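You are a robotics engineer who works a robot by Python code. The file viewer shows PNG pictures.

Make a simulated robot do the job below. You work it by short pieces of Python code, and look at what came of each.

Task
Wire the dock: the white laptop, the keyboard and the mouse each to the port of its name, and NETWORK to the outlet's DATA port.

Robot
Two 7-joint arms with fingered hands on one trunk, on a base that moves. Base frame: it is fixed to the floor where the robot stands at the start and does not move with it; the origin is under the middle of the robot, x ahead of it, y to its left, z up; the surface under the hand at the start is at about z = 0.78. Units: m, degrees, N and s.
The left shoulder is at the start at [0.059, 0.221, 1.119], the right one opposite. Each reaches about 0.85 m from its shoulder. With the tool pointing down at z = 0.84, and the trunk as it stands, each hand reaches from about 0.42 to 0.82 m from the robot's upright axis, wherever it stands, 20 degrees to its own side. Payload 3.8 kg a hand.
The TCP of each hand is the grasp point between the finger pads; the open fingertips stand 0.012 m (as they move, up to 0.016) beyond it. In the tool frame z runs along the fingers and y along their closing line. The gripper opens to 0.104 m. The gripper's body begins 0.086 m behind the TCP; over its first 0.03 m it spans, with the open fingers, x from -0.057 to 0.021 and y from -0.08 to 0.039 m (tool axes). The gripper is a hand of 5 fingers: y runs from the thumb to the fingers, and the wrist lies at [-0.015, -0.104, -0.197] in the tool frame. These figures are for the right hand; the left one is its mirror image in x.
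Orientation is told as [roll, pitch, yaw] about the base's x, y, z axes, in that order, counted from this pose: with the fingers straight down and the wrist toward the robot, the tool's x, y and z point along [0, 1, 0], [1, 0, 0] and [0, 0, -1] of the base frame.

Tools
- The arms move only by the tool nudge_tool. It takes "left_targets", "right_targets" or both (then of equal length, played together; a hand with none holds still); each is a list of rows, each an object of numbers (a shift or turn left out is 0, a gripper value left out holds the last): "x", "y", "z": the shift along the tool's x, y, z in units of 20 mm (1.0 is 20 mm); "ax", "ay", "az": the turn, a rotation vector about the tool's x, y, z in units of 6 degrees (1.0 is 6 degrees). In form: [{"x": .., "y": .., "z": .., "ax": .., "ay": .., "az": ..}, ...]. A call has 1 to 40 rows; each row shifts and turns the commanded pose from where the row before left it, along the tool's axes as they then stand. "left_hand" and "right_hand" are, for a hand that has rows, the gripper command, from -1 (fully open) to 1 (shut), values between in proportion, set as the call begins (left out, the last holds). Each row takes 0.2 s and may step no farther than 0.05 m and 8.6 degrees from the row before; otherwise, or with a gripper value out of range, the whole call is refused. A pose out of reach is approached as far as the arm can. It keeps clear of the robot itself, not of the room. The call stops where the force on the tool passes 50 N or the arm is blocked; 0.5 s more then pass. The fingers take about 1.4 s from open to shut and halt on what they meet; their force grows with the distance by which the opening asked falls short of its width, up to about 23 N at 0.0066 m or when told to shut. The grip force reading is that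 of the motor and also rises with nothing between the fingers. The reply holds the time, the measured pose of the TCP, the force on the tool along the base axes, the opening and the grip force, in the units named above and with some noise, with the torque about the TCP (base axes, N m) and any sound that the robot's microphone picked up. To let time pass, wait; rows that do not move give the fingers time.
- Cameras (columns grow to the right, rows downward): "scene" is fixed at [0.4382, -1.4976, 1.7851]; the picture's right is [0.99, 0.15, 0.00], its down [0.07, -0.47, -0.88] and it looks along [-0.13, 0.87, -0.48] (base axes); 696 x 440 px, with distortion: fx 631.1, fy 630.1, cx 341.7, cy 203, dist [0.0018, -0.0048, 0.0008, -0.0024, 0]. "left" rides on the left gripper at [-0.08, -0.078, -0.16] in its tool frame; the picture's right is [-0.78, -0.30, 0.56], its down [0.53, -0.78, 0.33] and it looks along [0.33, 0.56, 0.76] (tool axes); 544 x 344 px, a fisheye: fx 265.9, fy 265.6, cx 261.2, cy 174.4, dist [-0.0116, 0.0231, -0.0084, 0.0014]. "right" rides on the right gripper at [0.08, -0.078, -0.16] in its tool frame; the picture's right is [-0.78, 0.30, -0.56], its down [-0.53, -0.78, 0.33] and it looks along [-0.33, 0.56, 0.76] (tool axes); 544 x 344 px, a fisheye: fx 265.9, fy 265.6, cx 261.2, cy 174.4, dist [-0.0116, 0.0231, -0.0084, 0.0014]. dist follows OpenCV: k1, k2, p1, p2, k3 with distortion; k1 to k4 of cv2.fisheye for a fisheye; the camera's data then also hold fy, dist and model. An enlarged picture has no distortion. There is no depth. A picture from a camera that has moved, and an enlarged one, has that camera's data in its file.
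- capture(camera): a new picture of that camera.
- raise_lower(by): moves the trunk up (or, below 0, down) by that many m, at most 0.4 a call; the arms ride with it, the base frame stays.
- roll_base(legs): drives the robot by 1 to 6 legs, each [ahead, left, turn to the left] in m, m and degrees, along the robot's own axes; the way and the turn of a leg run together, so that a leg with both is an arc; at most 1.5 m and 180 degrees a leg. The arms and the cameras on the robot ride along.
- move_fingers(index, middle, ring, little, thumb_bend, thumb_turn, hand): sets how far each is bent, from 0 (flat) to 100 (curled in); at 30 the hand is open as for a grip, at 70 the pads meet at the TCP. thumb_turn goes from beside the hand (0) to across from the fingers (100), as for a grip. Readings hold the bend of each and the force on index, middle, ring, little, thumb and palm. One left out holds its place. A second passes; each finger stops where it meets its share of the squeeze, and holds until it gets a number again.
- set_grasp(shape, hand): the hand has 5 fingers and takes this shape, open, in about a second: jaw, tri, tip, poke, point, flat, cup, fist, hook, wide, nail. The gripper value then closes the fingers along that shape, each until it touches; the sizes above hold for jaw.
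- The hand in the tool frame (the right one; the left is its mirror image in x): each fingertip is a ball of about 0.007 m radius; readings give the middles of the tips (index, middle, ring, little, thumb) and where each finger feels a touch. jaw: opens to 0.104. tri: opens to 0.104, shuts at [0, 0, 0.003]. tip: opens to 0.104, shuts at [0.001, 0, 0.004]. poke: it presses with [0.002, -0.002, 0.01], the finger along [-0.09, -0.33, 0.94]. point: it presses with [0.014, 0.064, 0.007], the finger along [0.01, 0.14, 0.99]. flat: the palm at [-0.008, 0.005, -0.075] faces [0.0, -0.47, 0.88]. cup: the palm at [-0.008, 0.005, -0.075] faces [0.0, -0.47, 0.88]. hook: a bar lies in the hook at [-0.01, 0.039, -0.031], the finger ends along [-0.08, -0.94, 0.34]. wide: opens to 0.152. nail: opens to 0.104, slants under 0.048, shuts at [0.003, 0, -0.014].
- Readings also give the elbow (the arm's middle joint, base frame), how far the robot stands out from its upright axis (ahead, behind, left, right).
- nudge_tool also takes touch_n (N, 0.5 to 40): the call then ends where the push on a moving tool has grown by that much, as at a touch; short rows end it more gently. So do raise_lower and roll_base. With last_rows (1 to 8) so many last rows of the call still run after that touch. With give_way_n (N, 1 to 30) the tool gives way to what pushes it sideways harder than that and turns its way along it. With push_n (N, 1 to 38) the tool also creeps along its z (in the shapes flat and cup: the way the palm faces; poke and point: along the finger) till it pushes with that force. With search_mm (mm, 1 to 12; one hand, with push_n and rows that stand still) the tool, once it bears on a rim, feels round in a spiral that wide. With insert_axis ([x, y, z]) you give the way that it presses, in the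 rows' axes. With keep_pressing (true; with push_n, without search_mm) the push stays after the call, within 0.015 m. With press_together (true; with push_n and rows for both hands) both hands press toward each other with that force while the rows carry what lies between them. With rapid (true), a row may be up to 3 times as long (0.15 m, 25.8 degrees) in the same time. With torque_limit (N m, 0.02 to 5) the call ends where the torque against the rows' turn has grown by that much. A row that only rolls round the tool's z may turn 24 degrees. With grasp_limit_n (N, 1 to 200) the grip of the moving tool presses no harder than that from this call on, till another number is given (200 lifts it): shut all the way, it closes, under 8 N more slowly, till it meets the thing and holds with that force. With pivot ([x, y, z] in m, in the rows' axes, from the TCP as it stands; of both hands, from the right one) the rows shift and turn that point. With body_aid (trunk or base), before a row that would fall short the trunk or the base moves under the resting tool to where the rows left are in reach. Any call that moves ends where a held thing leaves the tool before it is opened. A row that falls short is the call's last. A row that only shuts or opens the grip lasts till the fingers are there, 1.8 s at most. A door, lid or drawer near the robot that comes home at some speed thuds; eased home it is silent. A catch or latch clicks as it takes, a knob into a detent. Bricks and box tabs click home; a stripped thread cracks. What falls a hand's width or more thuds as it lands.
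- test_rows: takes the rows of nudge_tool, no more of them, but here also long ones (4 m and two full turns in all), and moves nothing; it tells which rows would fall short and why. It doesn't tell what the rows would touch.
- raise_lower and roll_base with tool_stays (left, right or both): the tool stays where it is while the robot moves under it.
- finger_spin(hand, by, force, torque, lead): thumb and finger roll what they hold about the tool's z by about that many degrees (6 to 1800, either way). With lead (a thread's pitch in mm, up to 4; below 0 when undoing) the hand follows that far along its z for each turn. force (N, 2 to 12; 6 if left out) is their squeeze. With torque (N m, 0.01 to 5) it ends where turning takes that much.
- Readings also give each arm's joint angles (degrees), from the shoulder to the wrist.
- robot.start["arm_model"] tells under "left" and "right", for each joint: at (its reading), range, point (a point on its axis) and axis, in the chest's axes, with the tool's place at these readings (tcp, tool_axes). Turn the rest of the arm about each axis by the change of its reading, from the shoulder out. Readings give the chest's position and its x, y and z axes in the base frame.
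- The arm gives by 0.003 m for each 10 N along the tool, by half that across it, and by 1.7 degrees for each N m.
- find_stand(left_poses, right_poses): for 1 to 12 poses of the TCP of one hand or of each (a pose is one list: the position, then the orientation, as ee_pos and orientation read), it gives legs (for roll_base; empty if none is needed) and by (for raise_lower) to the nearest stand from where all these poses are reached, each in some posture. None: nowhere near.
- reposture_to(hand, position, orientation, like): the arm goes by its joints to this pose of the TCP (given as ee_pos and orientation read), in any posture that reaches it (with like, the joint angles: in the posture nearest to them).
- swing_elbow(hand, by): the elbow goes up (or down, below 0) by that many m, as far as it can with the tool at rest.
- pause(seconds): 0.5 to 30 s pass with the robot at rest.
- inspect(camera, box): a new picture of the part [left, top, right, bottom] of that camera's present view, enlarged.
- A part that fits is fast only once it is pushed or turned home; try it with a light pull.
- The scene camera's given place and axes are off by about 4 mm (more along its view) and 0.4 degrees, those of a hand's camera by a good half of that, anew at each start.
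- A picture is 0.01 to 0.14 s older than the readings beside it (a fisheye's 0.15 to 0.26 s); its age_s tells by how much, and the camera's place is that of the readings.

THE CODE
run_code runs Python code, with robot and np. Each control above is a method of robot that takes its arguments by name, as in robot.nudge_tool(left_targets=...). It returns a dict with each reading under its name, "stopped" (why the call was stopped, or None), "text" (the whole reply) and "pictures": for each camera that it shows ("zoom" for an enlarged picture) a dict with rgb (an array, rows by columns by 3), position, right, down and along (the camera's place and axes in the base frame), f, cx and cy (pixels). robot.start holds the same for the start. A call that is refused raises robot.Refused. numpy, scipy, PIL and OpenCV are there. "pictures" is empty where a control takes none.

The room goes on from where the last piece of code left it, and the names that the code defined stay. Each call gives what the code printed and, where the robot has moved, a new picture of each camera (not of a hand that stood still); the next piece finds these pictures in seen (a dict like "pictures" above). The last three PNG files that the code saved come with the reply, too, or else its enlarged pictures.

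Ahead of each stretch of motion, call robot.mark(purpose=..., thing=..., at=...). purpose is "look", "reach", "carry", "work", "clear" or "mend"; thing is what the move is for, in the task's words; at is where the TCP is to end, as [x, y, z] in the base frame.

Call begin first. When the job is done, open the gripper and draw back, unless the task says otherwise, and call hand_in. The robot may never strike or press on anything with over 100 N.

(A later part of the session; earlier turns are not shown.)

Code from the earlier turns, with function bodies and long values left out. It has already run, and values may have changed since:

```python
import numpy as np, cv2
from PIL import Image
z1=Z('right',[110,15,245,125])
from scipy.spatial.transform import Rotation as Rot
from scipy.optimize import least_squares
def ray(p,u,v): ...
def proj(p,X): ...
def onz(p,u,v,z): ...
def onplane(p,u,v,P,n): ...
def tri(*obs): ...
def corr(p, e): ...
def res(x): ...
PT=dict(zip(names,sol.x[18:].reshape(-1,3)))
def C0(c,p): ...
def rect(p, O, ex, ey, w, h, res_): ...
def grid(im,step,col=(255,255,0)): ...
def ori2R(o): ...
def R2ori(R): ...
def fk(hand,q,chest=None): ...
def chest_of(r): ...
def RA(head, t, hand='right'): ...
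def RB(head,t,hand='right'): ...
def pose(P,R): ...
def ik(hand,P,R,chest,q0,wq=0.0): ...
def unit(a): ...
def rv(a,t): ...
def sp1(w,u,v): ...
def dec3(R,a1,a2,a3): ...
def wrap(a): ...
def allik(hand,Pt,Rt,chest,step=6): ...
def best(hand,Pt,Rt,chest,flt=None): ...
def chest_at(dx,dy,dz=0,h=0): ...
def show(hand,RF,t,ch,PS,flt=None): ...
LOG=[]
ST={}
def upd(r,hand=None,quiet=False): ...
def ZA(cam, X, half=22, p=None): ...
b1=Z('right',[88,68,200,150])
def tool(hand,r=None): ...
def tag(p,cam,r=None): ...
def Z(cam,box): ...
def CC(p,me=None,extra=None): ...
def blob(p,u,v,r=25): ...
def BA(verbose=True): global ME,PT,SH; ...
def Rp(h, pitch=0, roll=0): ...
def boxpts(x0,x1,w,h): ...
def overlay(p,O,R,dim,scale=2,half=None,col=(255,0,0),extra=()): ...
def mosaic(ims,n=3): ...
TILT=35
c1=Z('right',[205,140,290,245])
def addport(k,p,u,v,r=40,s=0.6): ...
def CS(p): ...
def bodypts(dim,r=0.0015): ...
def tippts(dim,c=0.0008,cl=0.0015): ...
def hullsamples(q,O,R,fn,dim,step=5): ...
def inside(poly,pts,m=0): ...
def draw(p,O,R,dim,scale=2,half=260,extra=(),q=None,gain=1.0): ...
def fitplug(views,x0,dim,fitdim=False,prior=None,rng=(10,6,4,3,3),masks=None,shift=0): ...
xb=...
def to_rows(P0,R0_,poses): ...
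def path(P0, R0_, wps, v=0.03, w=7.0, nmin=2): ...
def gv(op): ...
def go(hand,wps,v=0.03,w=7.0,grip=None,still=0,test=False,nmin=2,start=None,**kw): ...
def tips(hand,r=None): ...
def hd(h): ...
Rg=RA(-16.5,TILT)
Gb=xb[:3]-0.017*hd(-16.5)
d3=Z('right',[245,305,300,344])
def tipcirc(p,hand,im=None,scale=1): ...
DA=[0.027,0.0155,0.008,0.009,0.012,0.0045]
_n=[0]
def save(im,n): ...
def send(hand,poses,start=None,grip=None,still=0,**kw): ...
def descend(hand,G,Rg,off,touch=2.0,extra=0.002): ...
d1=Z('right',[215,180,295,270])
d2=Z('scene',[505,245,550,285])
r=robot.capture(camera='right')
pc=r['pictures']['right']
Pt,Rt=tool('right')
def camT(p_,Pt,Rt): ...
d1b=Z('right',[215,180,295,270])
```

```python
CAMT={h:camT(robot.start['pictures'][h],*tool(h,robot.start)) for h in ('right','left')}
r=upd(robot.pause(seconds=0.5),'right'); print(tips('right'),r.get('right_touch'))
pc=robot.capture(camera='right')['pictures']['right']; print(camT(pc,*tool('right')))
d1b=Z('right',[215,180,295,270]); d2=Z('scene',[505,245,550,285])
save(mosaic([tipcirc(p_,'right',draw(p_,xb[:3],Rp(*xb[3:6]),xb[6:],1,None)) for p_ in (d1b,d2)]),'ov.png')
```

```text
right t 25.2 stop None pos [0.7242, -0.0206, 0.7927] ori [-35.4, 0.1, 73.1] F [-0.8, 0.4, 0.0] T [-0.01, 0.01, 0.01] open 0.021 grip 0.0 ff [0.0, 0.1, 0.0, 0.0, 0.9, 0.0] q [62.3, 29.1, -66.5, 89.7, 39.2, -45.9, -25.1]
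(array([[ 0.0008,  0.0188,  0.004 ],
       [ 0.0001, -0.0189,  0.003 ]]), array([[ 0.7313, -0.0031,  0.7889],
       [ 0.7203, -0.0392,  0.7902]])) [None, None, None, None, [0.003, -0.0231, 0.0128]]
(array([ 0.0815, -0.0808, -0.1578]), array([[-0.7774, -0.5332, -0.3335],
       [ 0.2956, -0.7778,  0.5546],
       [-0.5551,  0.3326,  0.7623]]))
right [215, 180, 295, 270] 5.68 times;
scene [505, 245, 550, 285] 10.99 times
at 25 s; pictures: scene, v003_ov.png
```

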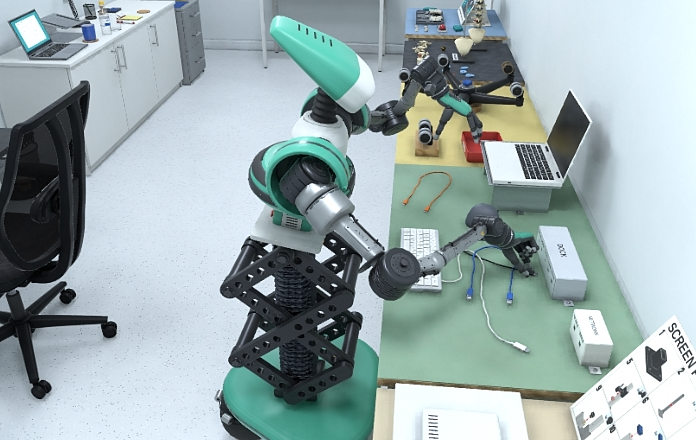

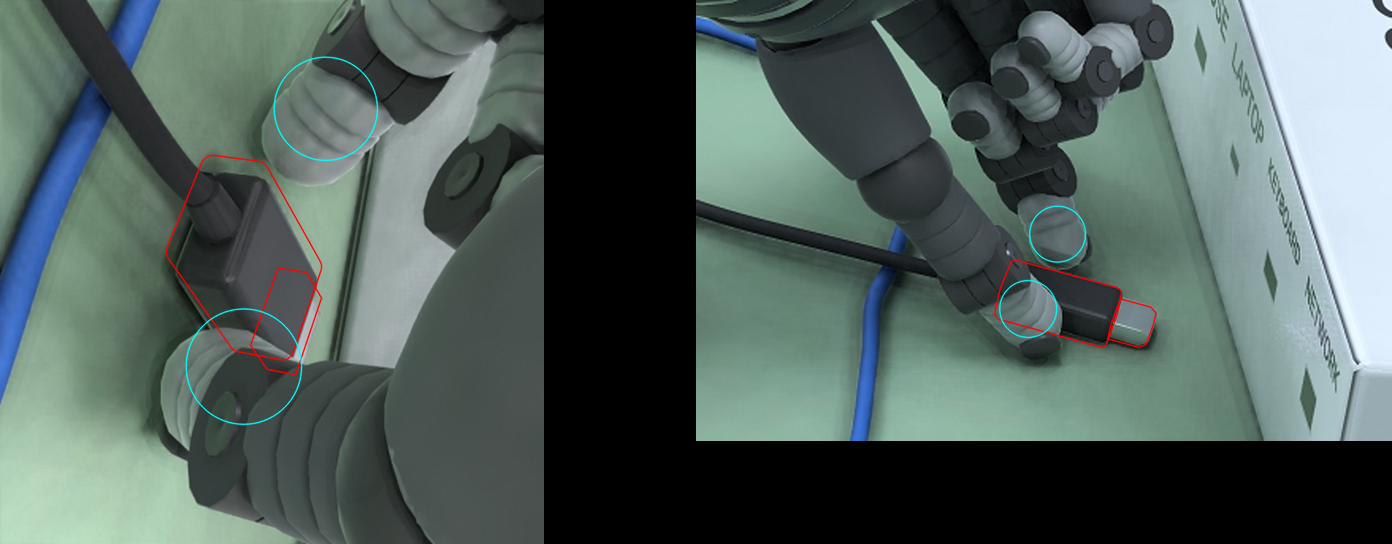

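```python
print(tri((CC(d1b),313-2,134-13),(CC(d2),361,241)),tri((CC(d1b),219-2,386-13),(CC(d2),334,325)))
print('plug grip point',xb[:3]+Rp(*xb[3:6])@[-0.017,0,0])
for L_ in LOG:
    if 'chest position' in L_:
        p,T,_=fk('right',L_['right_joint angles'],chest_of(L_)); Pm,Rm=tool('right',L_)
        print(L_['time_s'],((Pm-p)*1000).round(1),np.degrees(Rot.from_matrix(Rm@T.T).as_rotvec()).round(2),L_['chest position'],L_['chest axes'][0])
for p_ in (z1,b1,c1,d3,d1b): print(p_['tR'].T@(p_['position']-p_['tP']))
e1=Z('scene',[516,259,538,279]); e2=Z('right',[228,190,276,265])
```

```text
(array([ 0.7312, -0.0049,  0.7876]), [0.3, 0.3]) (array([ 0.7213, -0.0405,  0.7863]), [0.1, 0.1])
plug grip point [ 0.7268 -0.0239  0.783 ]
0.0 [ 1.2 -1.  -0.6] [ 0.01 -0.06 -0.08] [0.0194, 0.0001, 1.1263] [0.9851, 0.0, -0.1722]
2.1 [1.3 0.3 0.1] [ 0.08 -0.09 -0.03] [0.1198, 0.0001, 1.1266] [0.9851, 0.0, -0.1717]
3.0 [ 1.1  0.3 -0.5] [ 0.08 -0.01 -0.03] [0.1201, 0.0001, 1.1266] [0.9851, 0.0, -0.1721]
14.6 [ 0.1  0.9 -1. ] [ 0.09 -0.03  0.02] [0.1211, -0.0004, 1.1259] [0.9849, 0.0, -0.173]
21.9 [ 0.1 -1.  -1.7] [-0.11  0.08  0.01] [0.1211, -0.0003, 1.1259] [0.9849, 0.0, -0.1729]
24.7 [-0.4  1.3 -0.3] [ 0.02 -0.01 -0.09] [0.121, -0.0003, 1.1259] [0.9849, 0.0, -0.1729]
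25.2 [-0.5  1.5  0. ] [ 0.02  0.   -0.09] [0.1209, -0.0003, 1.1259] [0.985, 0.0, -0.1727]
[ 0.0803 -0.0783 -0.1585]
[ 0.0803 -0.0777 -0.1575]
[ 0.0817 -0.0778 -0.159 ]
[ 0.0817 -0.0772 -0.1598]
[ 0.0815 -0.0808 -0.1578]
scene [516, 259, 538, 279] 14.75 times
right [228, 190, 276, 265] 6.86 times;
at 25 s; pictures: 062_zoom.png, 063_zoom.png
```

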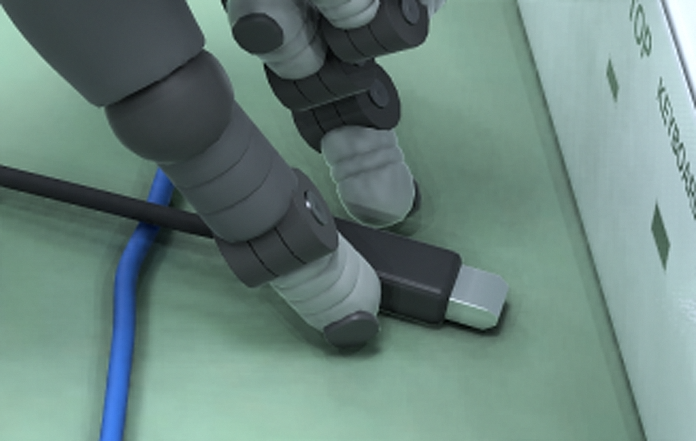

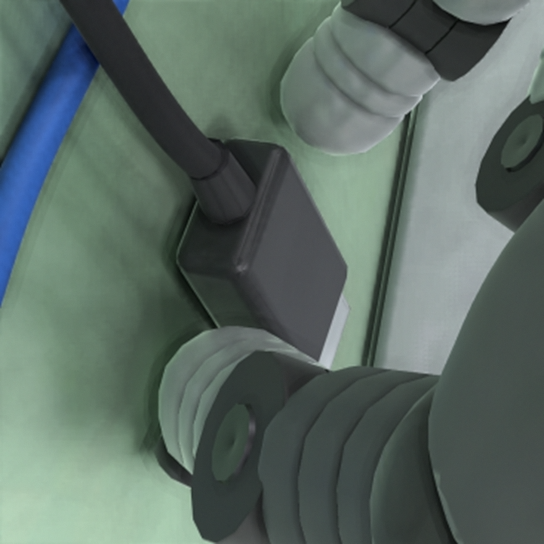

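```python
def rel(hand,dv,n=2,**kw):
    Pt,Rt=tool(hand); return send(hand,[(Pt+np.array(dv)*(i+1)/n,Rt) for i in range(n)],**kw)
r=rel('right',[0,-0.0005,-0.0018],2,still=2); print(tips('right'))
r=send('right',[],grip=1.0,still=3,grasp_limit_n=12); print(tips('right'))
e1=Z('scene',[516,259,538,279]); e2=Z('right',[228,190,276,265])
```

```text
right t 26.1 stop None pos [0.7245, -0.0212, 0.7922] ori [-35.5, 0.1, 73.1] F [-0.4, 0.9, 3.1] T [-0.02, 0.02, 0.0] open 0.0223 grip 0.0 ff [1.2, 0.0, 0.1, 0.1, 1.6, 0.0] q [62.3, 29.1, -66.5, 89.6, 39.2, -45.8, -25.2]
  rows 4 err mm [ 0.3 -0.1  1.3] deg [-0.03 -0.1   0.  ]
   ['right_mean force: [0.02, 0.54, 2.38]', 'right_touch: [[0.0035, 0.0212, 0.0116], -, -, -, [0.0024, -0.0229, 0.0121]]']
(array([[-0.0002,  0.0193,  0.0035],
       [-0.0004, -0.0193,  0.0034]]), array([[ 0.7322, -0.0034,  0.7894],
       [ 0.7211, -0.0403,  0.7897]]))
right t 27.2 stop None pos [0.7248, -0.0208, 0.7927] ori [-35.5, -0.3, 73.2] F [0.4, 0.8, 3.6] T [0.06, -0.09, -0.02] open 0.0109 grip 11.8 ff [13.8, 0.0, 0.0, 0.0, 9.7, 0.0] q [62.2, 29.1, -66.4, 89.6, 39.2, -45.5, -25.2]
   ['right_mean force: [-0.12, 1.09, 3.64]', 'right_touch: [[0.0014, 0.0097, 0.0069], -, -, -, [-0.0003, -0.0085, 0.0034]]']
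(array([[ 0.0006,  0.0117,  0.0034],
       [ 0.0003, -0.0132,  0.0029]]), array([[ 0.7296, -0.01  ,  0.7896],
       [ 0.7224, -0.0338,  0.7901]]))
scene [516, 259, 538, 279] 14.75 times
right [228, 190, 276, 265] 6.86 times;
at 27 s; pictures: scene, right, 066_zoom.png, 067_zoom.png
```

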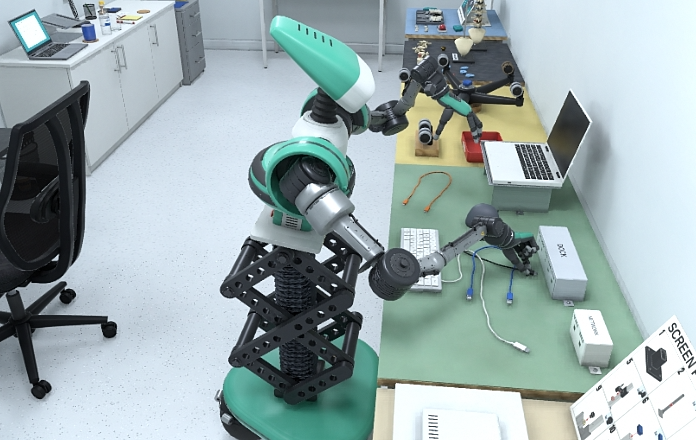

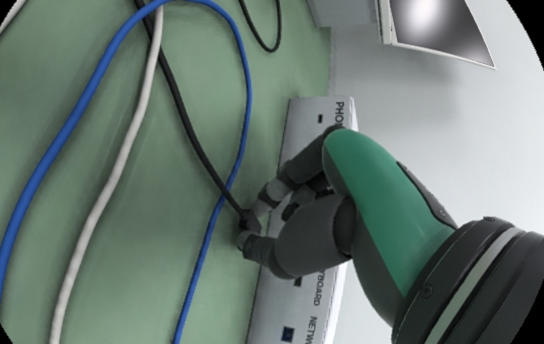

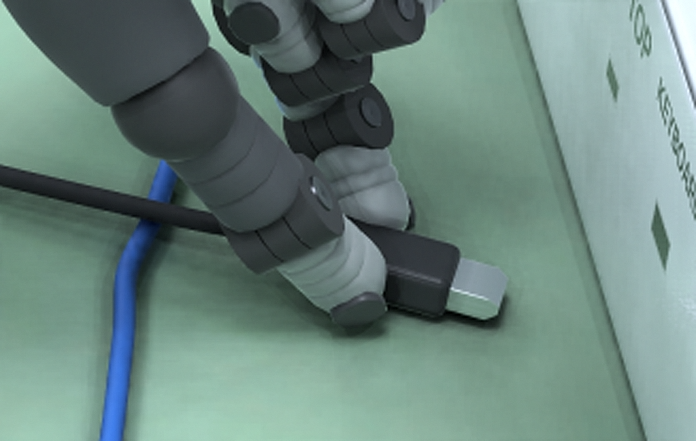

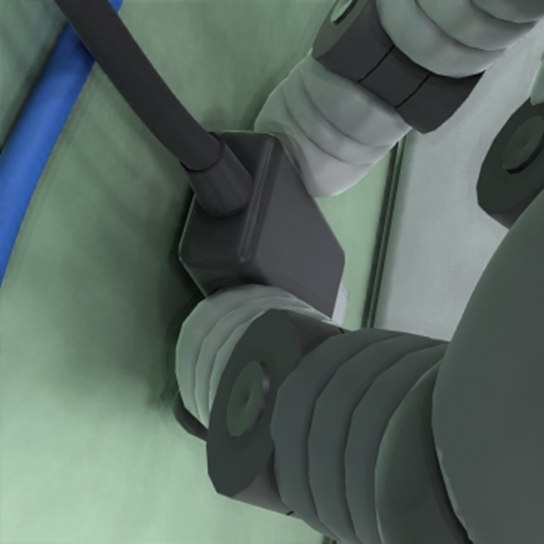

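```python
HD=2.4; AX=hd(HD); LAT=hd(HD+90); UP=np.array([0,0,1.])
Pt,Rt=tool('right'); Ri=RA(HD,TILT+2)
T=PT['MOUSE']-AX*(0.017+0.009+0.014)+UP*0.003-Ri@[0,-0.001,0.004]
robot.mark(purpose='carry',thing='mouse plug',at=T.tolist())
r=go('right',[(Pt+[0,0.001,0.018],Rt),(T+[0,-0.025,0.002],RA(-4,TILT+1)),(T,Ri)],v=0.012,w=4,still=2); print(tips('right'))
def CAP(cam): return tag(robot.capture(camera=cam)['pictures'][cam],cam)
def ZP(cam,X,half=22):
    p=CAP(cam); u,v=proj(CC(p),X)[0]; H,W=p['rgb'].shape[:2]
    return Z(cam,[int(max(0,u-half)),int(max(0,v-half)),int(min(W,u+half)),int(min(H,v+half))])
e1=ZP('scene',PT['MOUSE']-0.015*AX,13); e2=ZP('right',PT['MOUSE']-0.025*AX,40); e3=ZP('left',PT['MOUSE']-0.02*AX,22)
```

```text
right t 29.6 stop None pos [0.7254, 0.0415, 0.8195] ori [-36.4, 0.3, 92.5] F [-0.1, -0.4, 0.1] T [0.01, -0.03, 0.01] open 0.0088 grip 5.8 ff [5.4, 0.1, 0.0, 0.1, 5.6, 0.1] q [68.9, 23.1, -68.5, 81.9, 62.5, -43.6, -53.2]
  rows 11 err mm [ 0.3 -1.8 -3.6] deg [-0.33  0.59  0.1 ]
   ["right joints allow a turn about the tool's z of: [90.0, -150.0]", 'right_touch: [[0.0005, 0.0081, 0.0048], -, -, -, [-0.0002, -0.0083, 0.0023]]']
(array([[ 0.0005,  0.0121,  0.0054],
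       [ 0.0003, -0.0146,  0.0024]]), array([[0.7277, 0.0537, 0.8148],
       [0.7272, 0.027 , 0.8175]]))
scene [523, 236, 549, 262] 14.75 times
right [220, 192, 300, 272] 6.34 times;
left [352, 64, 396, 108] 7.63 times;
at 30 s; pictures: scene, right, 071_zoom.png, 073_zoom.png, 075_zoom.png
```

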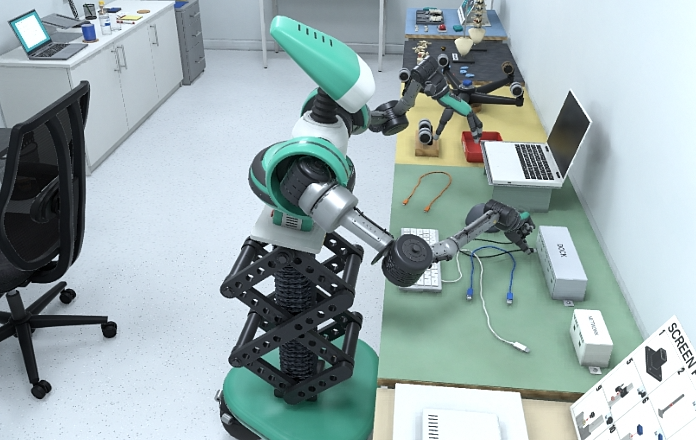

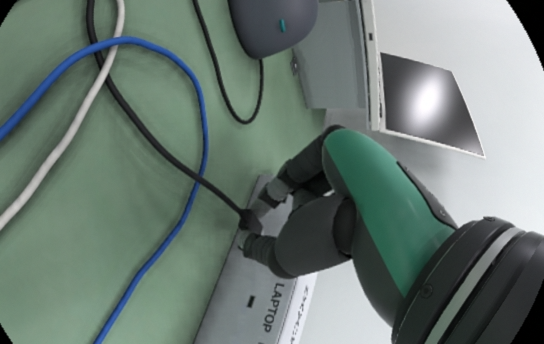

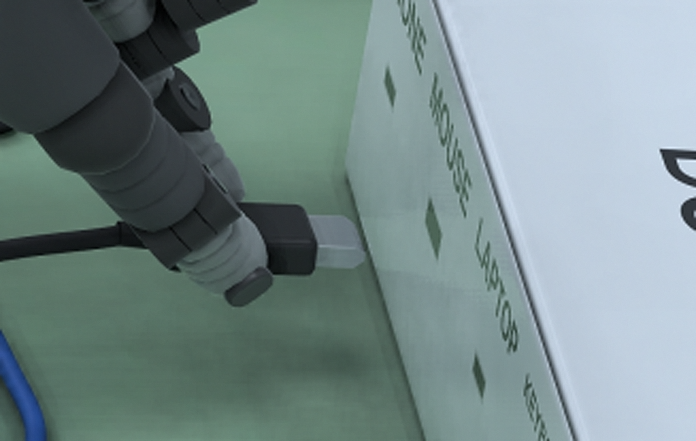

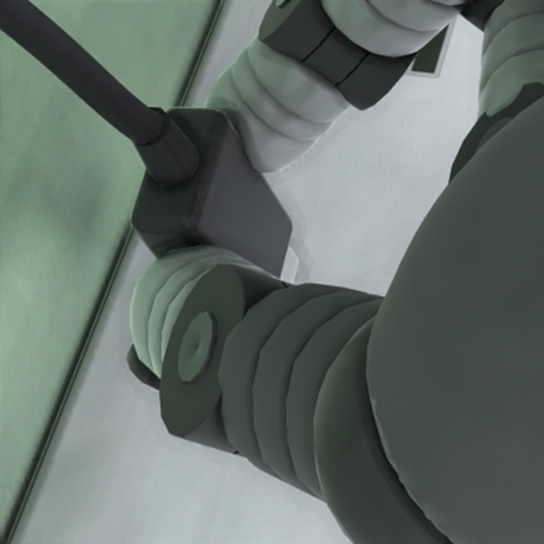

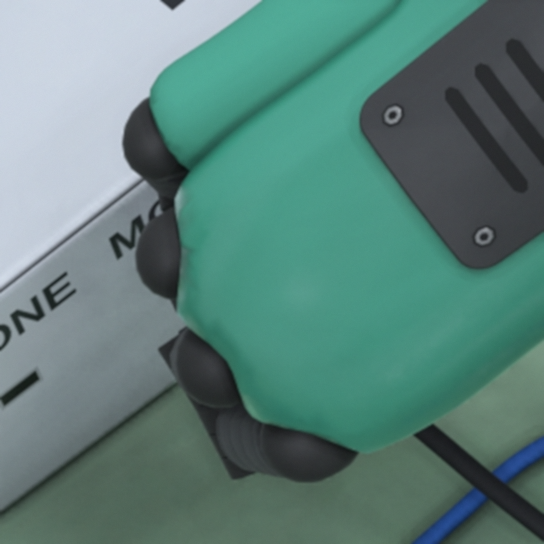

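```python
r=rel('right',[0,0.0015,0.002],2,grip=1.0,still=3,grasp_limit_n=18); print(tips('right'),ST['right_bend'])
f1=ZP('scene',PT['MOUSE']-0.015*AX,13); f2=ZP('right',PT['MOUSE']-0.025*AX,40); f3=Z('right',[200,255,300,344])
```

```text
right t 30.8 stop None pos [0.7257, 0.0437, 0.8226] ori [-36.4, 0.2, 92.5] F [0.3, 0.6, -0.1] T [0.01, -0.01, 0.0] open 0.0093 grip 8.5 ff [8.1, 0.0, 0.0, 0.1, 8.2, 0.0] q [69.1, 23.0, -68.4, 81.9, 62.4, -43.7, -53.0]
  rows 5 err mm [0.3 0.7 1.1] deg [ 0.1  0.  -0. ]
   ['right_mean force: [0.03, -0.33, 0.24]', 'right_touch: [[0.0003, 0.0077, 0.0042], -, -, -, [0.0005, -0.0079, 0.0028]]']
(array([[ 0.0007,  0.0119,  0.005 ],
       [ 0.0006, -0.0143,  0.0028]]), array([[0.7276, 0.0557, 0.8181],
       [0.7275, 0.0295, 0.82  ]])) [65.0, 100.0, 100.0, 100.0, 65.0, 100.0]
scene [523, 236, 549, 262] 14.75 times
right [218, 193, 298, 273] 6.32 times;
right [200, 255, 300, 344] 4.58 times;
at 31 s; pictures: scene, 079_zoom.png, 081_zoom.png, 082_zoom.png
```

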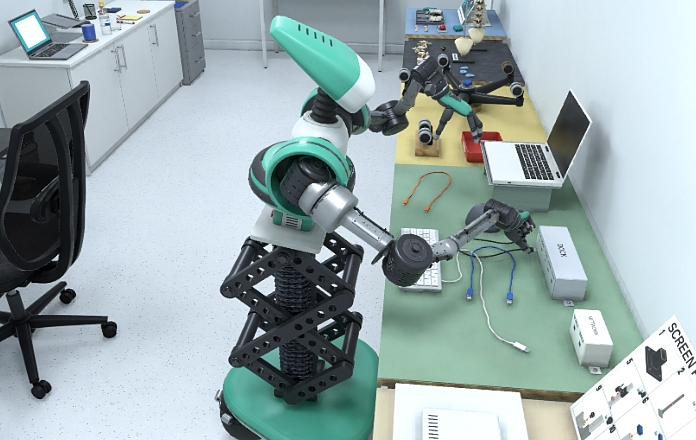

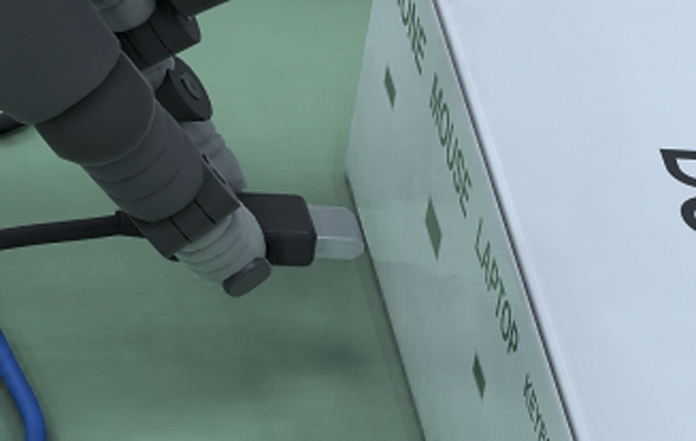

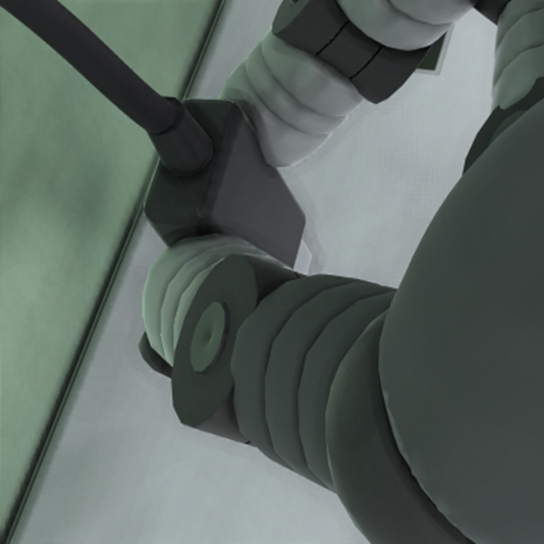

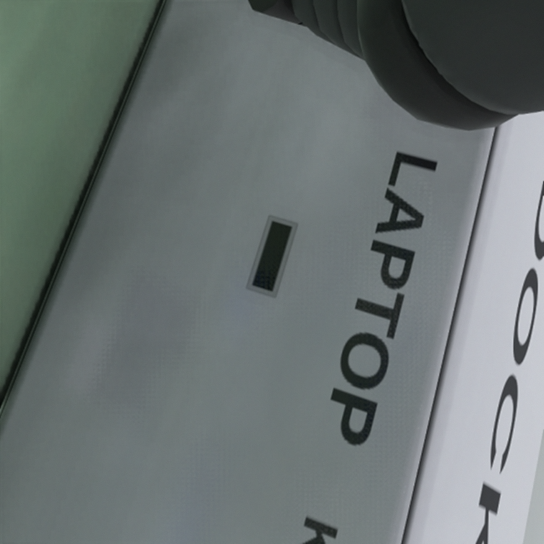

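```python
def reg(items,sp=0.0012,sr=0.04):
    # per-shot camera correction from known points: (picture,X,u,v)
    def res(e): return np.r_[np.concatenate([(proj(CC(p,None,e),X)[0]-[u,v])/0.7 for p,X,u,v in items]),e[:3]/sp,e[3:]/np.radians(sr)]
    s=least_squares(res,np.zeros(6),x_scale=1e-3); SH[items[0][0]['shot']]=s.x; print('reg',(s.x[:3]*1000).round(2),np.degrees(s.x[3:]).round(2),s.fun[:-6].round(1))
def portpoly(k,w,h,lat=None):
    lat=LAT if lat is None else lat; return np.array([PT[k]+lat*a*w/2+UP*b*h/2 for a,b in ((1,1),(1,-1),(-1,-1),(-1,1))])
u,v=blob(f3,272,257,45); print(u,v,proj(CC(f3),PT['LAPTOP']))
reg([(f3,PT['LAPTOP'],u,v)])
for k,g in (('PHONE',(389,87)),('MOUSE',(433,229)),('LAPTOP',(479,376))): print(k,blob(f1,*g,34),proj(CC(f1),PT[k]))
Pt,Rt=tool('right'); O=tips('right')[1].mean(0)+0.017*AX-0.003*UP; print(O)
ex=[portpoly('MOUSE',0.0128,0.0053),portpoly('PHONE',0.009,0.0034),portpoly('LAPTOP',0.009,0.0034)]
save(mosaic([draw(p_,O,Rp(2.4,-2,-3),DA,2,390,ex,gain=1.7) for p_ in (f1,f2)]),'ov.png')
```

```text
271.66404220673485 255.8912421025207 [[269.0867 248.5015]]
reg [-0.4   0.82 -0.63] [0. 0. 0.] [-0.  -0.1]
PHONE (np.float64(389.5339594935681), np.float64(86.79416561216411)) [[389.0162  86.0745]]
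MOUSE (np.float64(432.92501886317905), np.float64(227.65785337022132)) [[432.3748 227.3601]]
LAPTOP (np.float64(478.4423336213396), np.float64(375.22943827768574)) [[477.9071 375.7681]]
[0.7445 0.0433 0.8161]
at 31 s; pictures: v004_ov.png
```

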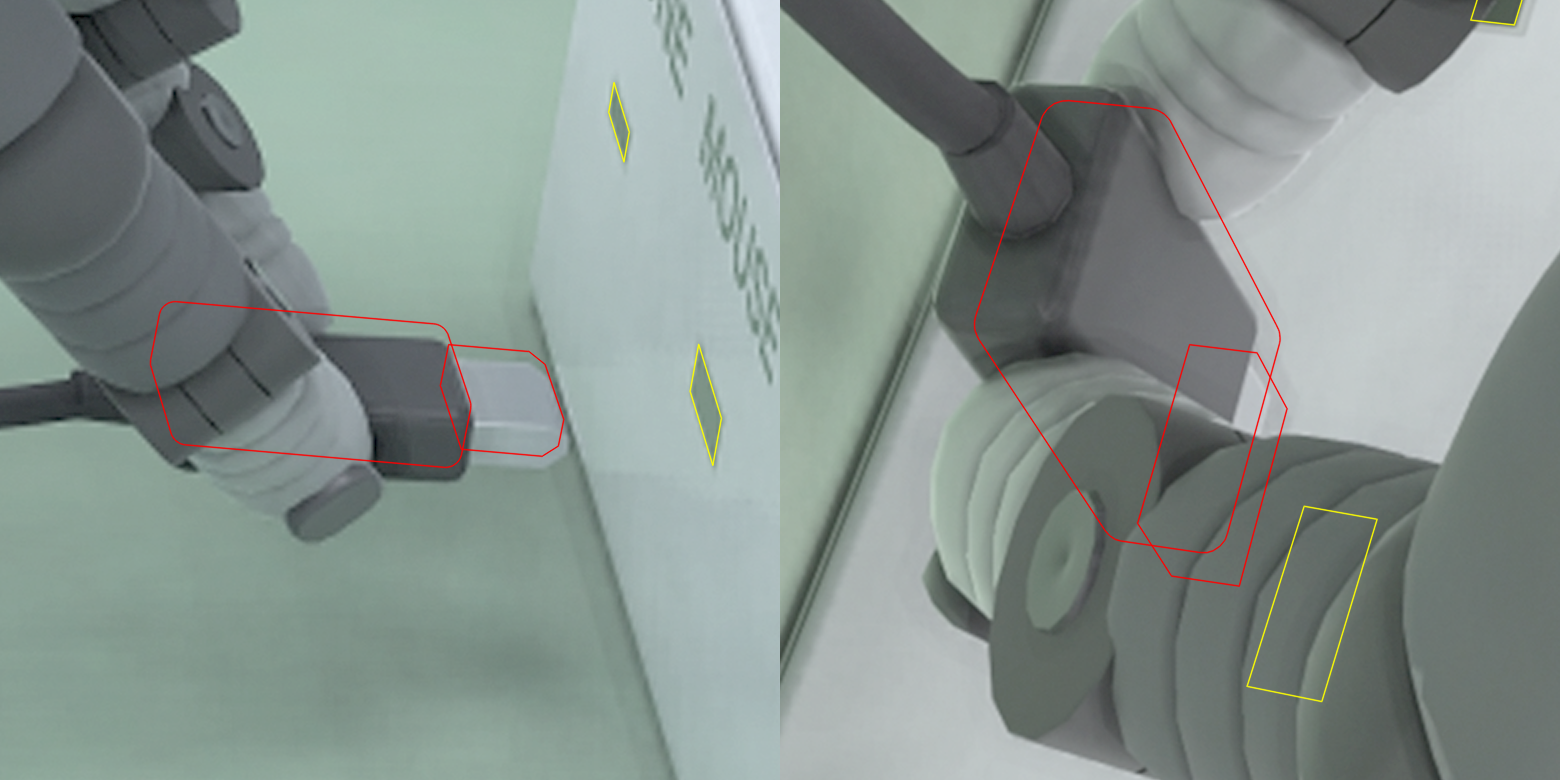

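```python
m1=[[(0,0),(250,0),(250,205),(275,235),(275,441),(0,441)]]
m2=[[(230,60),(380,60),(380,170),(268,172),(230,110)],[(160,250),(200,228),(260,248),(300,270),(544,270),(544,544),(100,544)]]
x1=fitplug([f1,f2],[0.7445,0.0435,0.8143,2.4,0,-3],DA,False,masks=[m1,m2],rng=(12,8,5,3,3))
x2=fitplug([f1,f2],x1[:6],DA,True,masks=[m1,m2],rng=(5,3,3))
def report(x,k,ax=None):
    ax=AX if ax is None else ax; lat=np.cross(UP,ax); tip=x[:3]+Rp(*x[3:6])@[x[9],0,0]; d=(tip-PT[k])*1000
    print('tip rel port: along %.1f left %.1f up %.1f | heading %.1f pitch %.1f roll %.1f'%(d@ax,d@lat,d[2],x[3]-np.degrees(np.arctan2(ax[1],ax[0])),x[4],x[5]))
report(x1,'MOUSE'); report(x2,'MOUSE')
save(mosaic([draw(p_,x2[:3],Rp(*x2[3:6]),x2[6:],2,390,ex,gain=1.7) for p_ in (f1,f2)]),'ov.png')
```

```text
fit [0.7454 0.0442 0.814 ] [ 1.6  1.1 -3.1] [27.  15.5  8.   9.  12.   4.5] med px 0.48 n 119 shift [[-0.0, 0.0], [0.0, -0.0]]
fit [0.7453 0.0441 0.8141] [ 1.5  0.7 -5.3] [27.2 15.7  8.3  9.4 12.4  4.7] med px 0.28 n 119 shift [[-0.0, 0.0], [0.0, -0.0]]
tip rel port: along -13.1 left 0.9 up -2.7 | heading -0.8 pitch 1.1 roll -3.1
tip rel port: along -12.8 left 0.8 up -2.7 | heading -0.9 pitch 0.7 roll -5.3
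at 31 s; pictures: v005_ov.png
```

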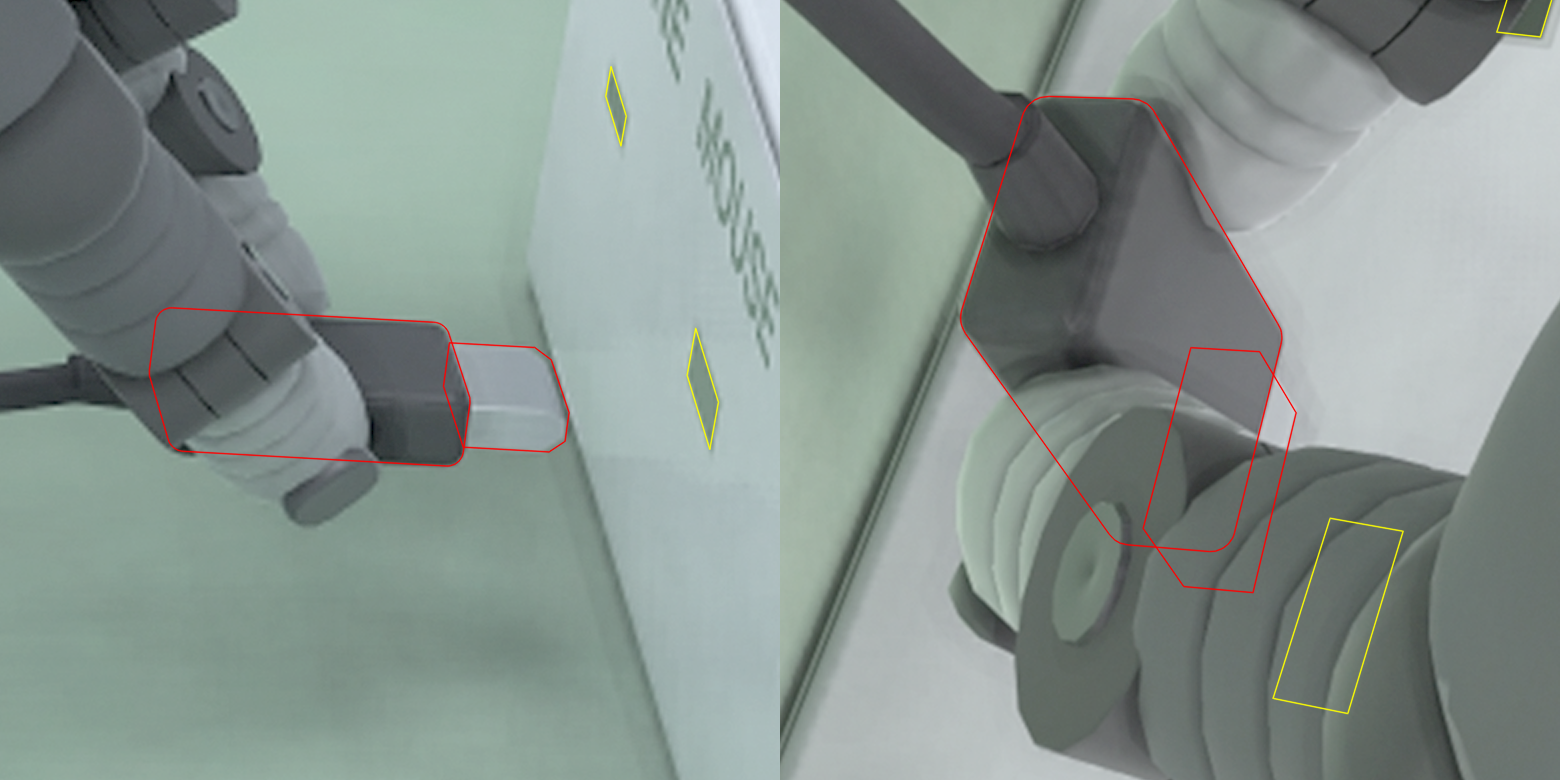

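```python
DA=[0.0271,0.0156,0.0082,0.0093,0.0122,0.0046]
def align(hand,x,k,along,head=None,left=0,up=0,n=3,rot=1.0,**kw):
    head=HD if head is None else head; ax=hd(head); lat=np.cross(UP,ax)
    Rc=Rp(*x[3:6]); tip=x[:3]+Rc@[x[9],0,0]; D=Rot.from_rotvec(Rot.from_matrix(Rp(head)@Rc.T).as_rotvec()*rot).as_matrix()
    tip2=PT[k]+ax*along+lat*left+UP*up; Pt,Rt=tool(hand); P2=tip2+D@(Pt-tip)
    _,poses=path(Pt,Rt,[(P2,D@Rt)],v=0.012,w=4,nmin=n)
    r=send(hand,poses,still=2,**kw)
    Rn=D@Rc; e=Rot.from_matrix(Rn).as_euler('ZYX',degrees=True)
    return np.r_[tip2-Rn@[x[9],0,0],e[0],-e[1],e[2]]
xg=align('right',np.r_[x2[:4],0.8,-4.8,x2[6:]],'MOUSE',-0.003)
f1=Z('scene',[523,236,549,262]); f2=Z('right',[218,193,298,273]); f3=Z('right',[200,255,300,344])
def regport(p,k,r=45,show=True):
    u,v=proj(CC(p),PT[k])[0]
    g=cv2.GaussianBlur(cv2.cvtColor(np.ascontiguousarray(p['rgb']),cv2.COLOR_RGB2GRAY),(0,0),3); u=int(u);v=int(v); w=g[max(0,v-20):v+21,max(0,u-20):u+21]; j,i=np.unravel_index(w.argmin(),w.shape)
    a,b=blob(p,max(0,u-20)+i,max(0,v-20)+j,r); a,b=blob(p,a,b,r)
    if show: print(k,'pred',u,v,'seen',round(a,1),round(b,1))
    return (p,PT[k],a,b)
reg([regport(f3,'LAPTOP')])
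def handmask(p,hand='right'):
    pass
m1=[[(0,0),(295,0),(295,195),(320,225),(320,441),(0,441)]]
x1=fitplug([f1,f2],xg,DA,False,masks=[m1,m2],rng=(10,6,4,3)); report(x1,'MOUSE')
save(mosaic([draw(p_,x1[:3],Rp(*x1[3:6]),x1[6:],2,390,ex,gain=1.7) for p_ in (f1,f2)]),'ov.png')
```

```text
right t 31.9 stop None pos [0.7359, 0.0429, 0.8243] ori [-35.8, -4.4, 93.5] F [-0.2, -0.9, -0.4] T [-0.02, -0.02, 0.0] open 0.0093 grip 7.8 ff [8.1, 0.0, 0.0, 0.0, 8.1, 0.0] q [68.0, 23.1, -66.0, 78.9, 70.7, -41.1, -60.8]
  rows 5 err mm [ 0.2  0.7 -1.4] deg [-0.21 -0.13  0.08]
   ['right_mean force: [-0.11, -0.39, -0.39]', 'right_touch: [[0.0006, 0.0081, 0.0038], -, -, -, [0.0014, -0.0077, 0.0027]]']
scene [523, 236, 549, 262] 14.75 times
right [218, 193, 298, 273] 6.32 times;
right [200, 255, 300, 344] 4.58 times;
LAPTOP pred 256 230 seen 257.3 236.5
reg [-0.28  0.77 -0.21] [0. 0. 0.] [-0.  -0.1]
fit [0.7543 0.0439 0.8172] [2.4 0.5 0.3] [27.1 15.6  8.2  9.3 12.2  4.6] med px 0.37 n 122 shift [[-0.0, 0.0], [0.0, -0.0]]
tip rel port: along -3.9 left 0.3 up 0.4 | heading -0.0 pitch 0.5 roll 0.3
at 32 s; pictures: scene, right, v006_ov.png
```

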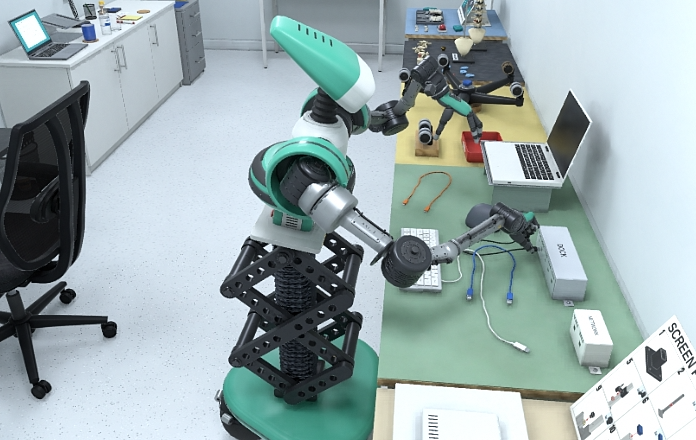

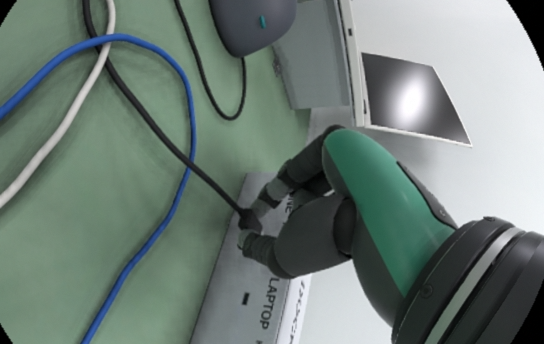

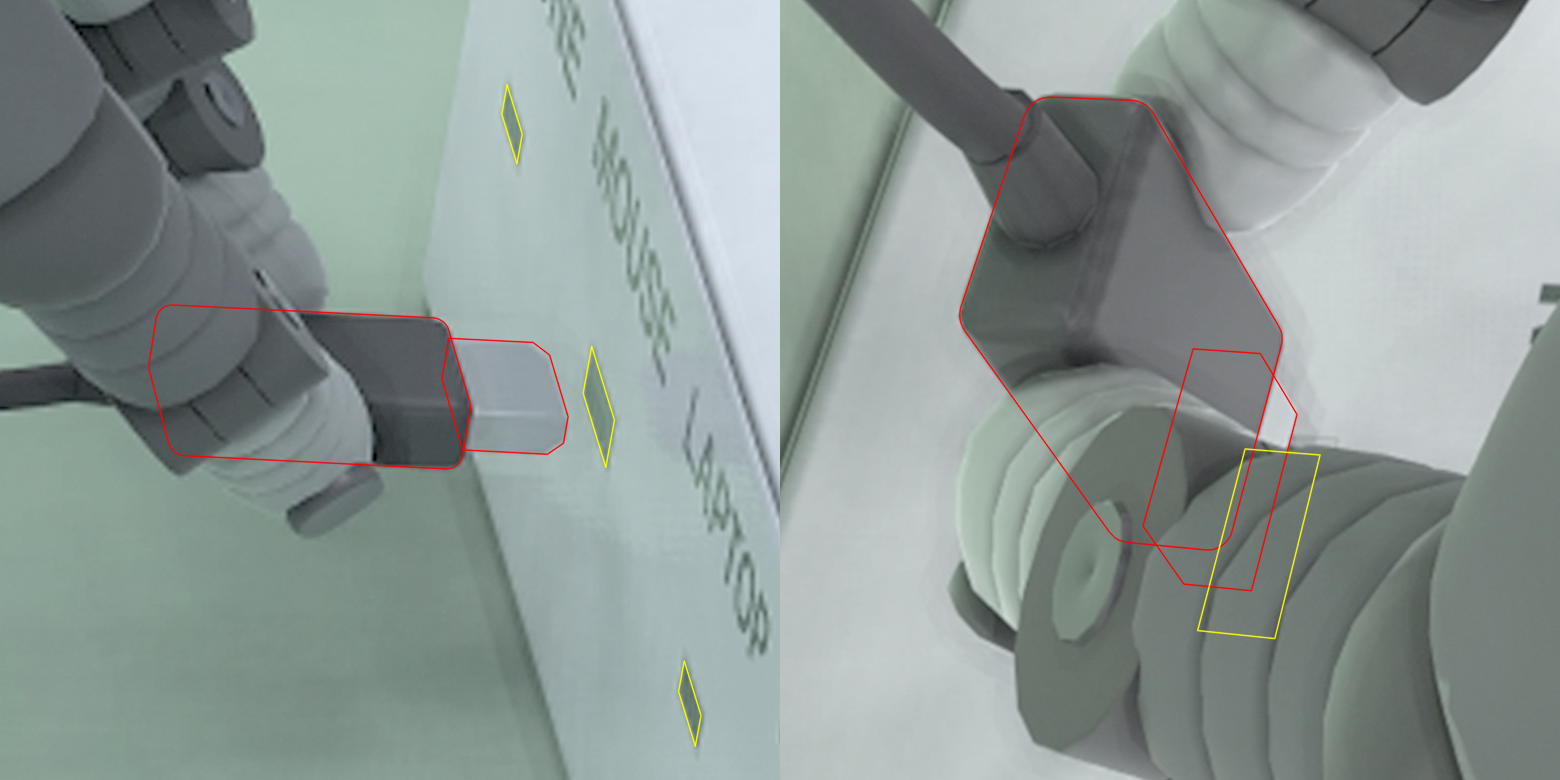

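```python
def push(hand,ax,dist,step=0.001,dv=(0,0,0),**kw):
    Pt,Rt=tool(hand); n=int(np.ceil(abs(dist)/step-1e-6)); dv=np.array(dv,float)
    r=send(hand,[(Pt+ax*dist*(i+1)/n+dv*min(1,(i+1)/2),Rt) for i in range(n)],**kw); print('  moved',((tool(hand)[0]-Pt)@ax*1000).round(1),'tips',ST[hand+'_fingertips'][0],ST[hand+'_fingertips'][4]); return r
robot.mark(purpose='work',thing='mouse plug',at=(tool('right')[0]+AX*0.0135).tolist())
r=push('right',AX,0.016,0.0012,dv=-LAT*0.0002-UP*0.0002,touch_n=8,still=2)
f1=Z('scene',[523,236,549,262]); f2=Z('right',[218,193,298,273])
```

```text
right t 35.1 stop stopped in row 13 (right hand): the force on the tool changed by as much as was asked; the commanded pose now lies on the row's line, as far along as the tool got pos [0.7443, 0.0434, 0.8242] ori [-35.8, -4.4, 93.6] F [-4.5, -0.5, 0.8] T [0.0, 0.02, -0.03] open 0.0092 grip 18.0 ff [18.4, 0.1, 0.1, 0.0, 18.6, 0.0] q [68.6, 21.5, -65.6, 75.7, 72.1, -41.3, -63.2]
  rows 16 err mm [-7.6  0.   0.1] deg [ 0.  -0.   0.1]
   ["stopped in row 13 (right hand): the force on the tool changed by as much as was asked; the commanded pose now lies on the row's line, as far along as the tool got", 'right_touch: [[0.0012, 0.0075, 0.0036], -, -, -, [0.0012, -0.009, 0.0027]]']
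  moved 8.4 tips [0.0012, 0.0117, 0.0036] [0.001, -0.0121, 0.0034]
scene [523, 236, 549, 262] 14.75 times
right [218, 193, 298, 273] 6.32 times;
at 35 s; pictures: scene, right, 090_zoom.png, 091_zoom.png
```

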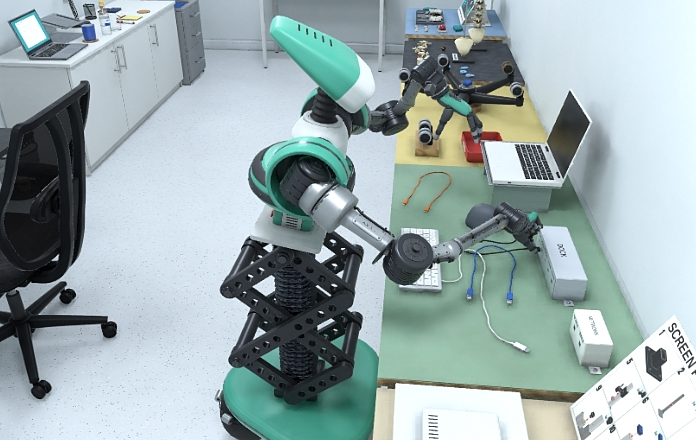

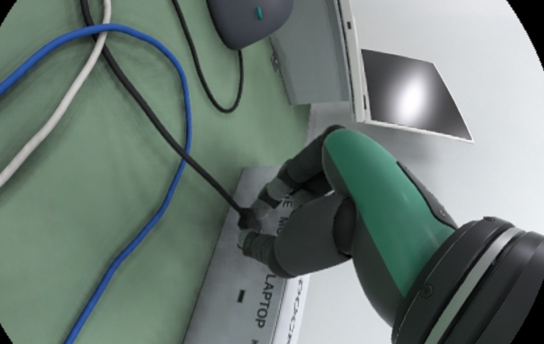

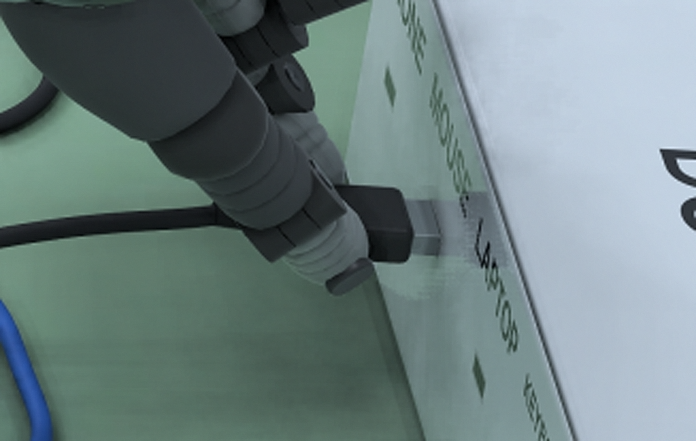

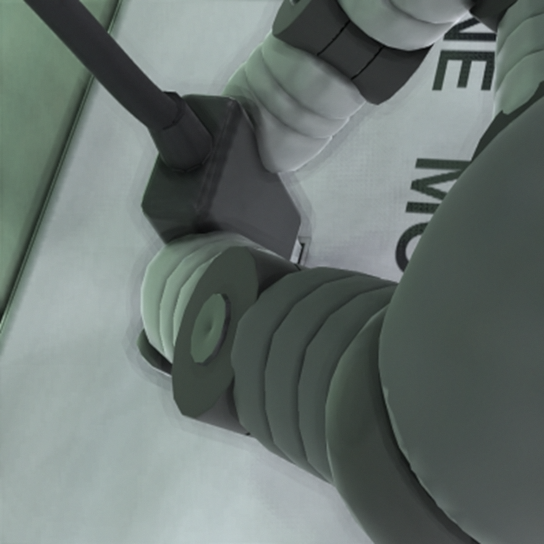

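```python
f3=Z('right',[200,255,300,344]); reg([regport(f3,'LAPTOP')])
m1=[[(0,0),(345,0),(345,200),(374,225),(374,441),(0,441)],[(424,150),(600,150),(600,300),(436,300)]]
m2b=m2+[[(300,200),(400,200),(400,300),(300,300)]]
x1=fitplug([f1,f2],np.r_[x1[:3]+AX*0.008,x1[3:6]],DA,False,masks=[m1,m2b],rng=(10,6,4,3)); report(x1,'MOUSE')
save(mosaic([draw(p_,x1[:3],Rp(*x1[3:6]),x1[6:],2,390,ex,gain=1.7) for p_ in (f1,f2)]),'ov.png')
```

```text
right [200, 255, 300, 344] 4.58 times;
LAPTOP pred 233 210 seen 235.0 221.7
reg [-0.56  1.27 -0.53] [0. 0. 0.] [-0.  -0.1]
fit [0.7626 0.0441 0.8168] [ 1.5 -0.8  0.4] [27.1 15.6  8.2  9.3 12.2  4.6] med px 0.26 n 86 shift [[-0.0, 0.0], [0.0, -0.0]]
tip rel port: along 4.4 left 0.1 up -0.2 | heading -0.9 pitch -0.8 roll 0.4
at 35 s; pictures: v007_ov.png
```

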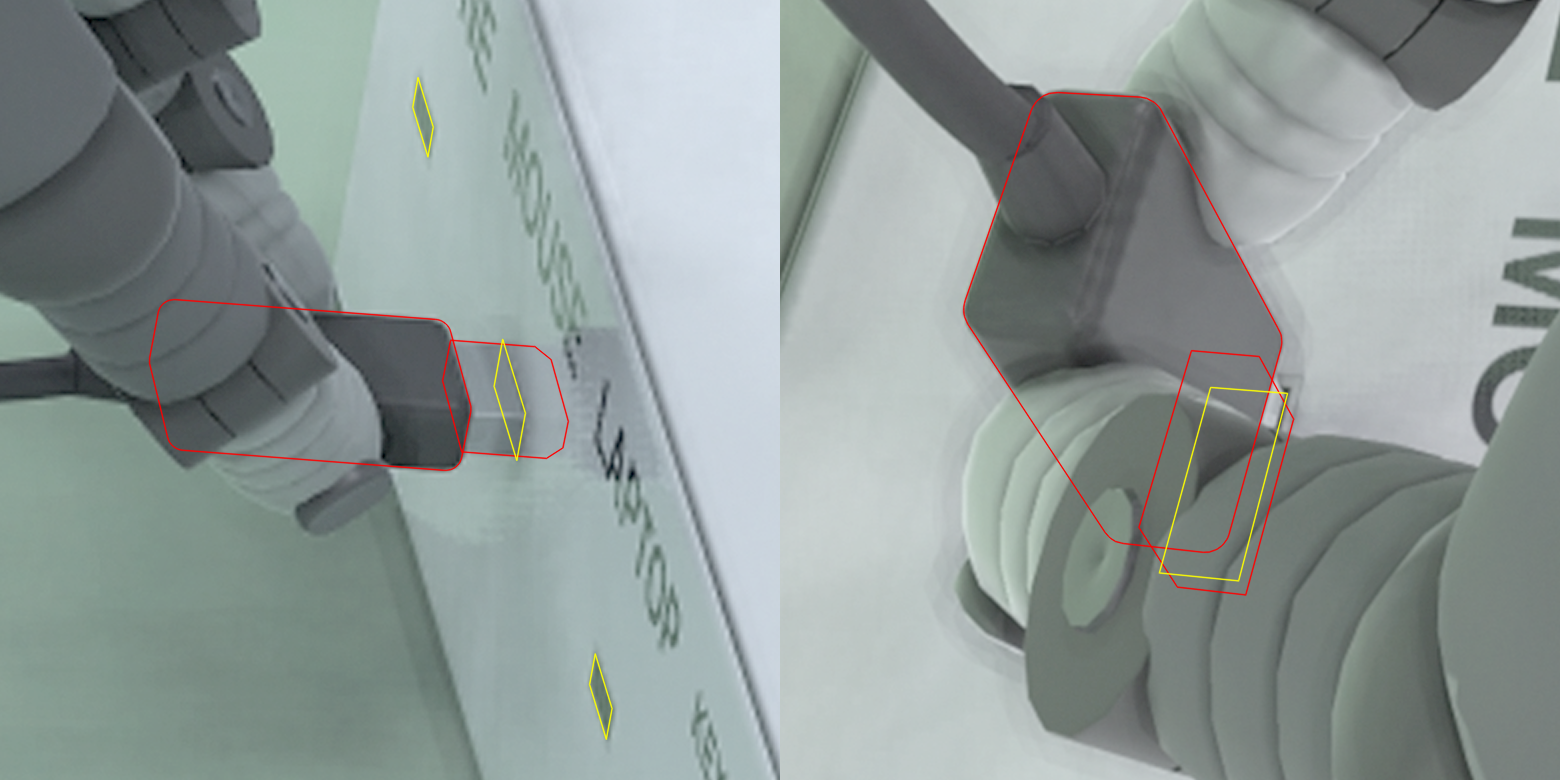

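```python
r=push('right',AX,0.012,0.001,touch_n=14,still=2)
f1=Z('scene',[523,236,549,262]); f2=Z('right',[218,193,298,273])
```

```text
right t 38.0 stop None pos [0.752, 0.0436, 0.8256] ori [-35.5, -4.4, 93.7] F [-14.1, -1.0, 1.4] T [-0.07, 0.04, 0.03] open 0.0099 grip 17.7 ff [19.8, 0.0, 0.1, 0.1, 20.2, 0.1] q [69.2, 19.9, -65.1, 72.5, 74.1, -41.7, -65.9]
  rows 14 err mm [-4.3 -0.3  1.4] deg [-0.02  0.3   0.12]
   ['heard: snap', 'right_mean force: [-13.78, -0.87, 0.39]', 'right_touch: [[0.0002, 0.0067, 0.0041], -, -, -, [0.0019, -0.009, 0.0031]]']
  moved 7.7 tips [0.0012, 0.0117, 0.0036] [0.0015, -0.0132, 0.0037]
scene [523, 236, 549, 262] 14.75 times
right [218, 193, 298, 273] 6.32 times;
at 38 s; pictures: scene, right, 095_zoom.png, 096_zoom.png
```

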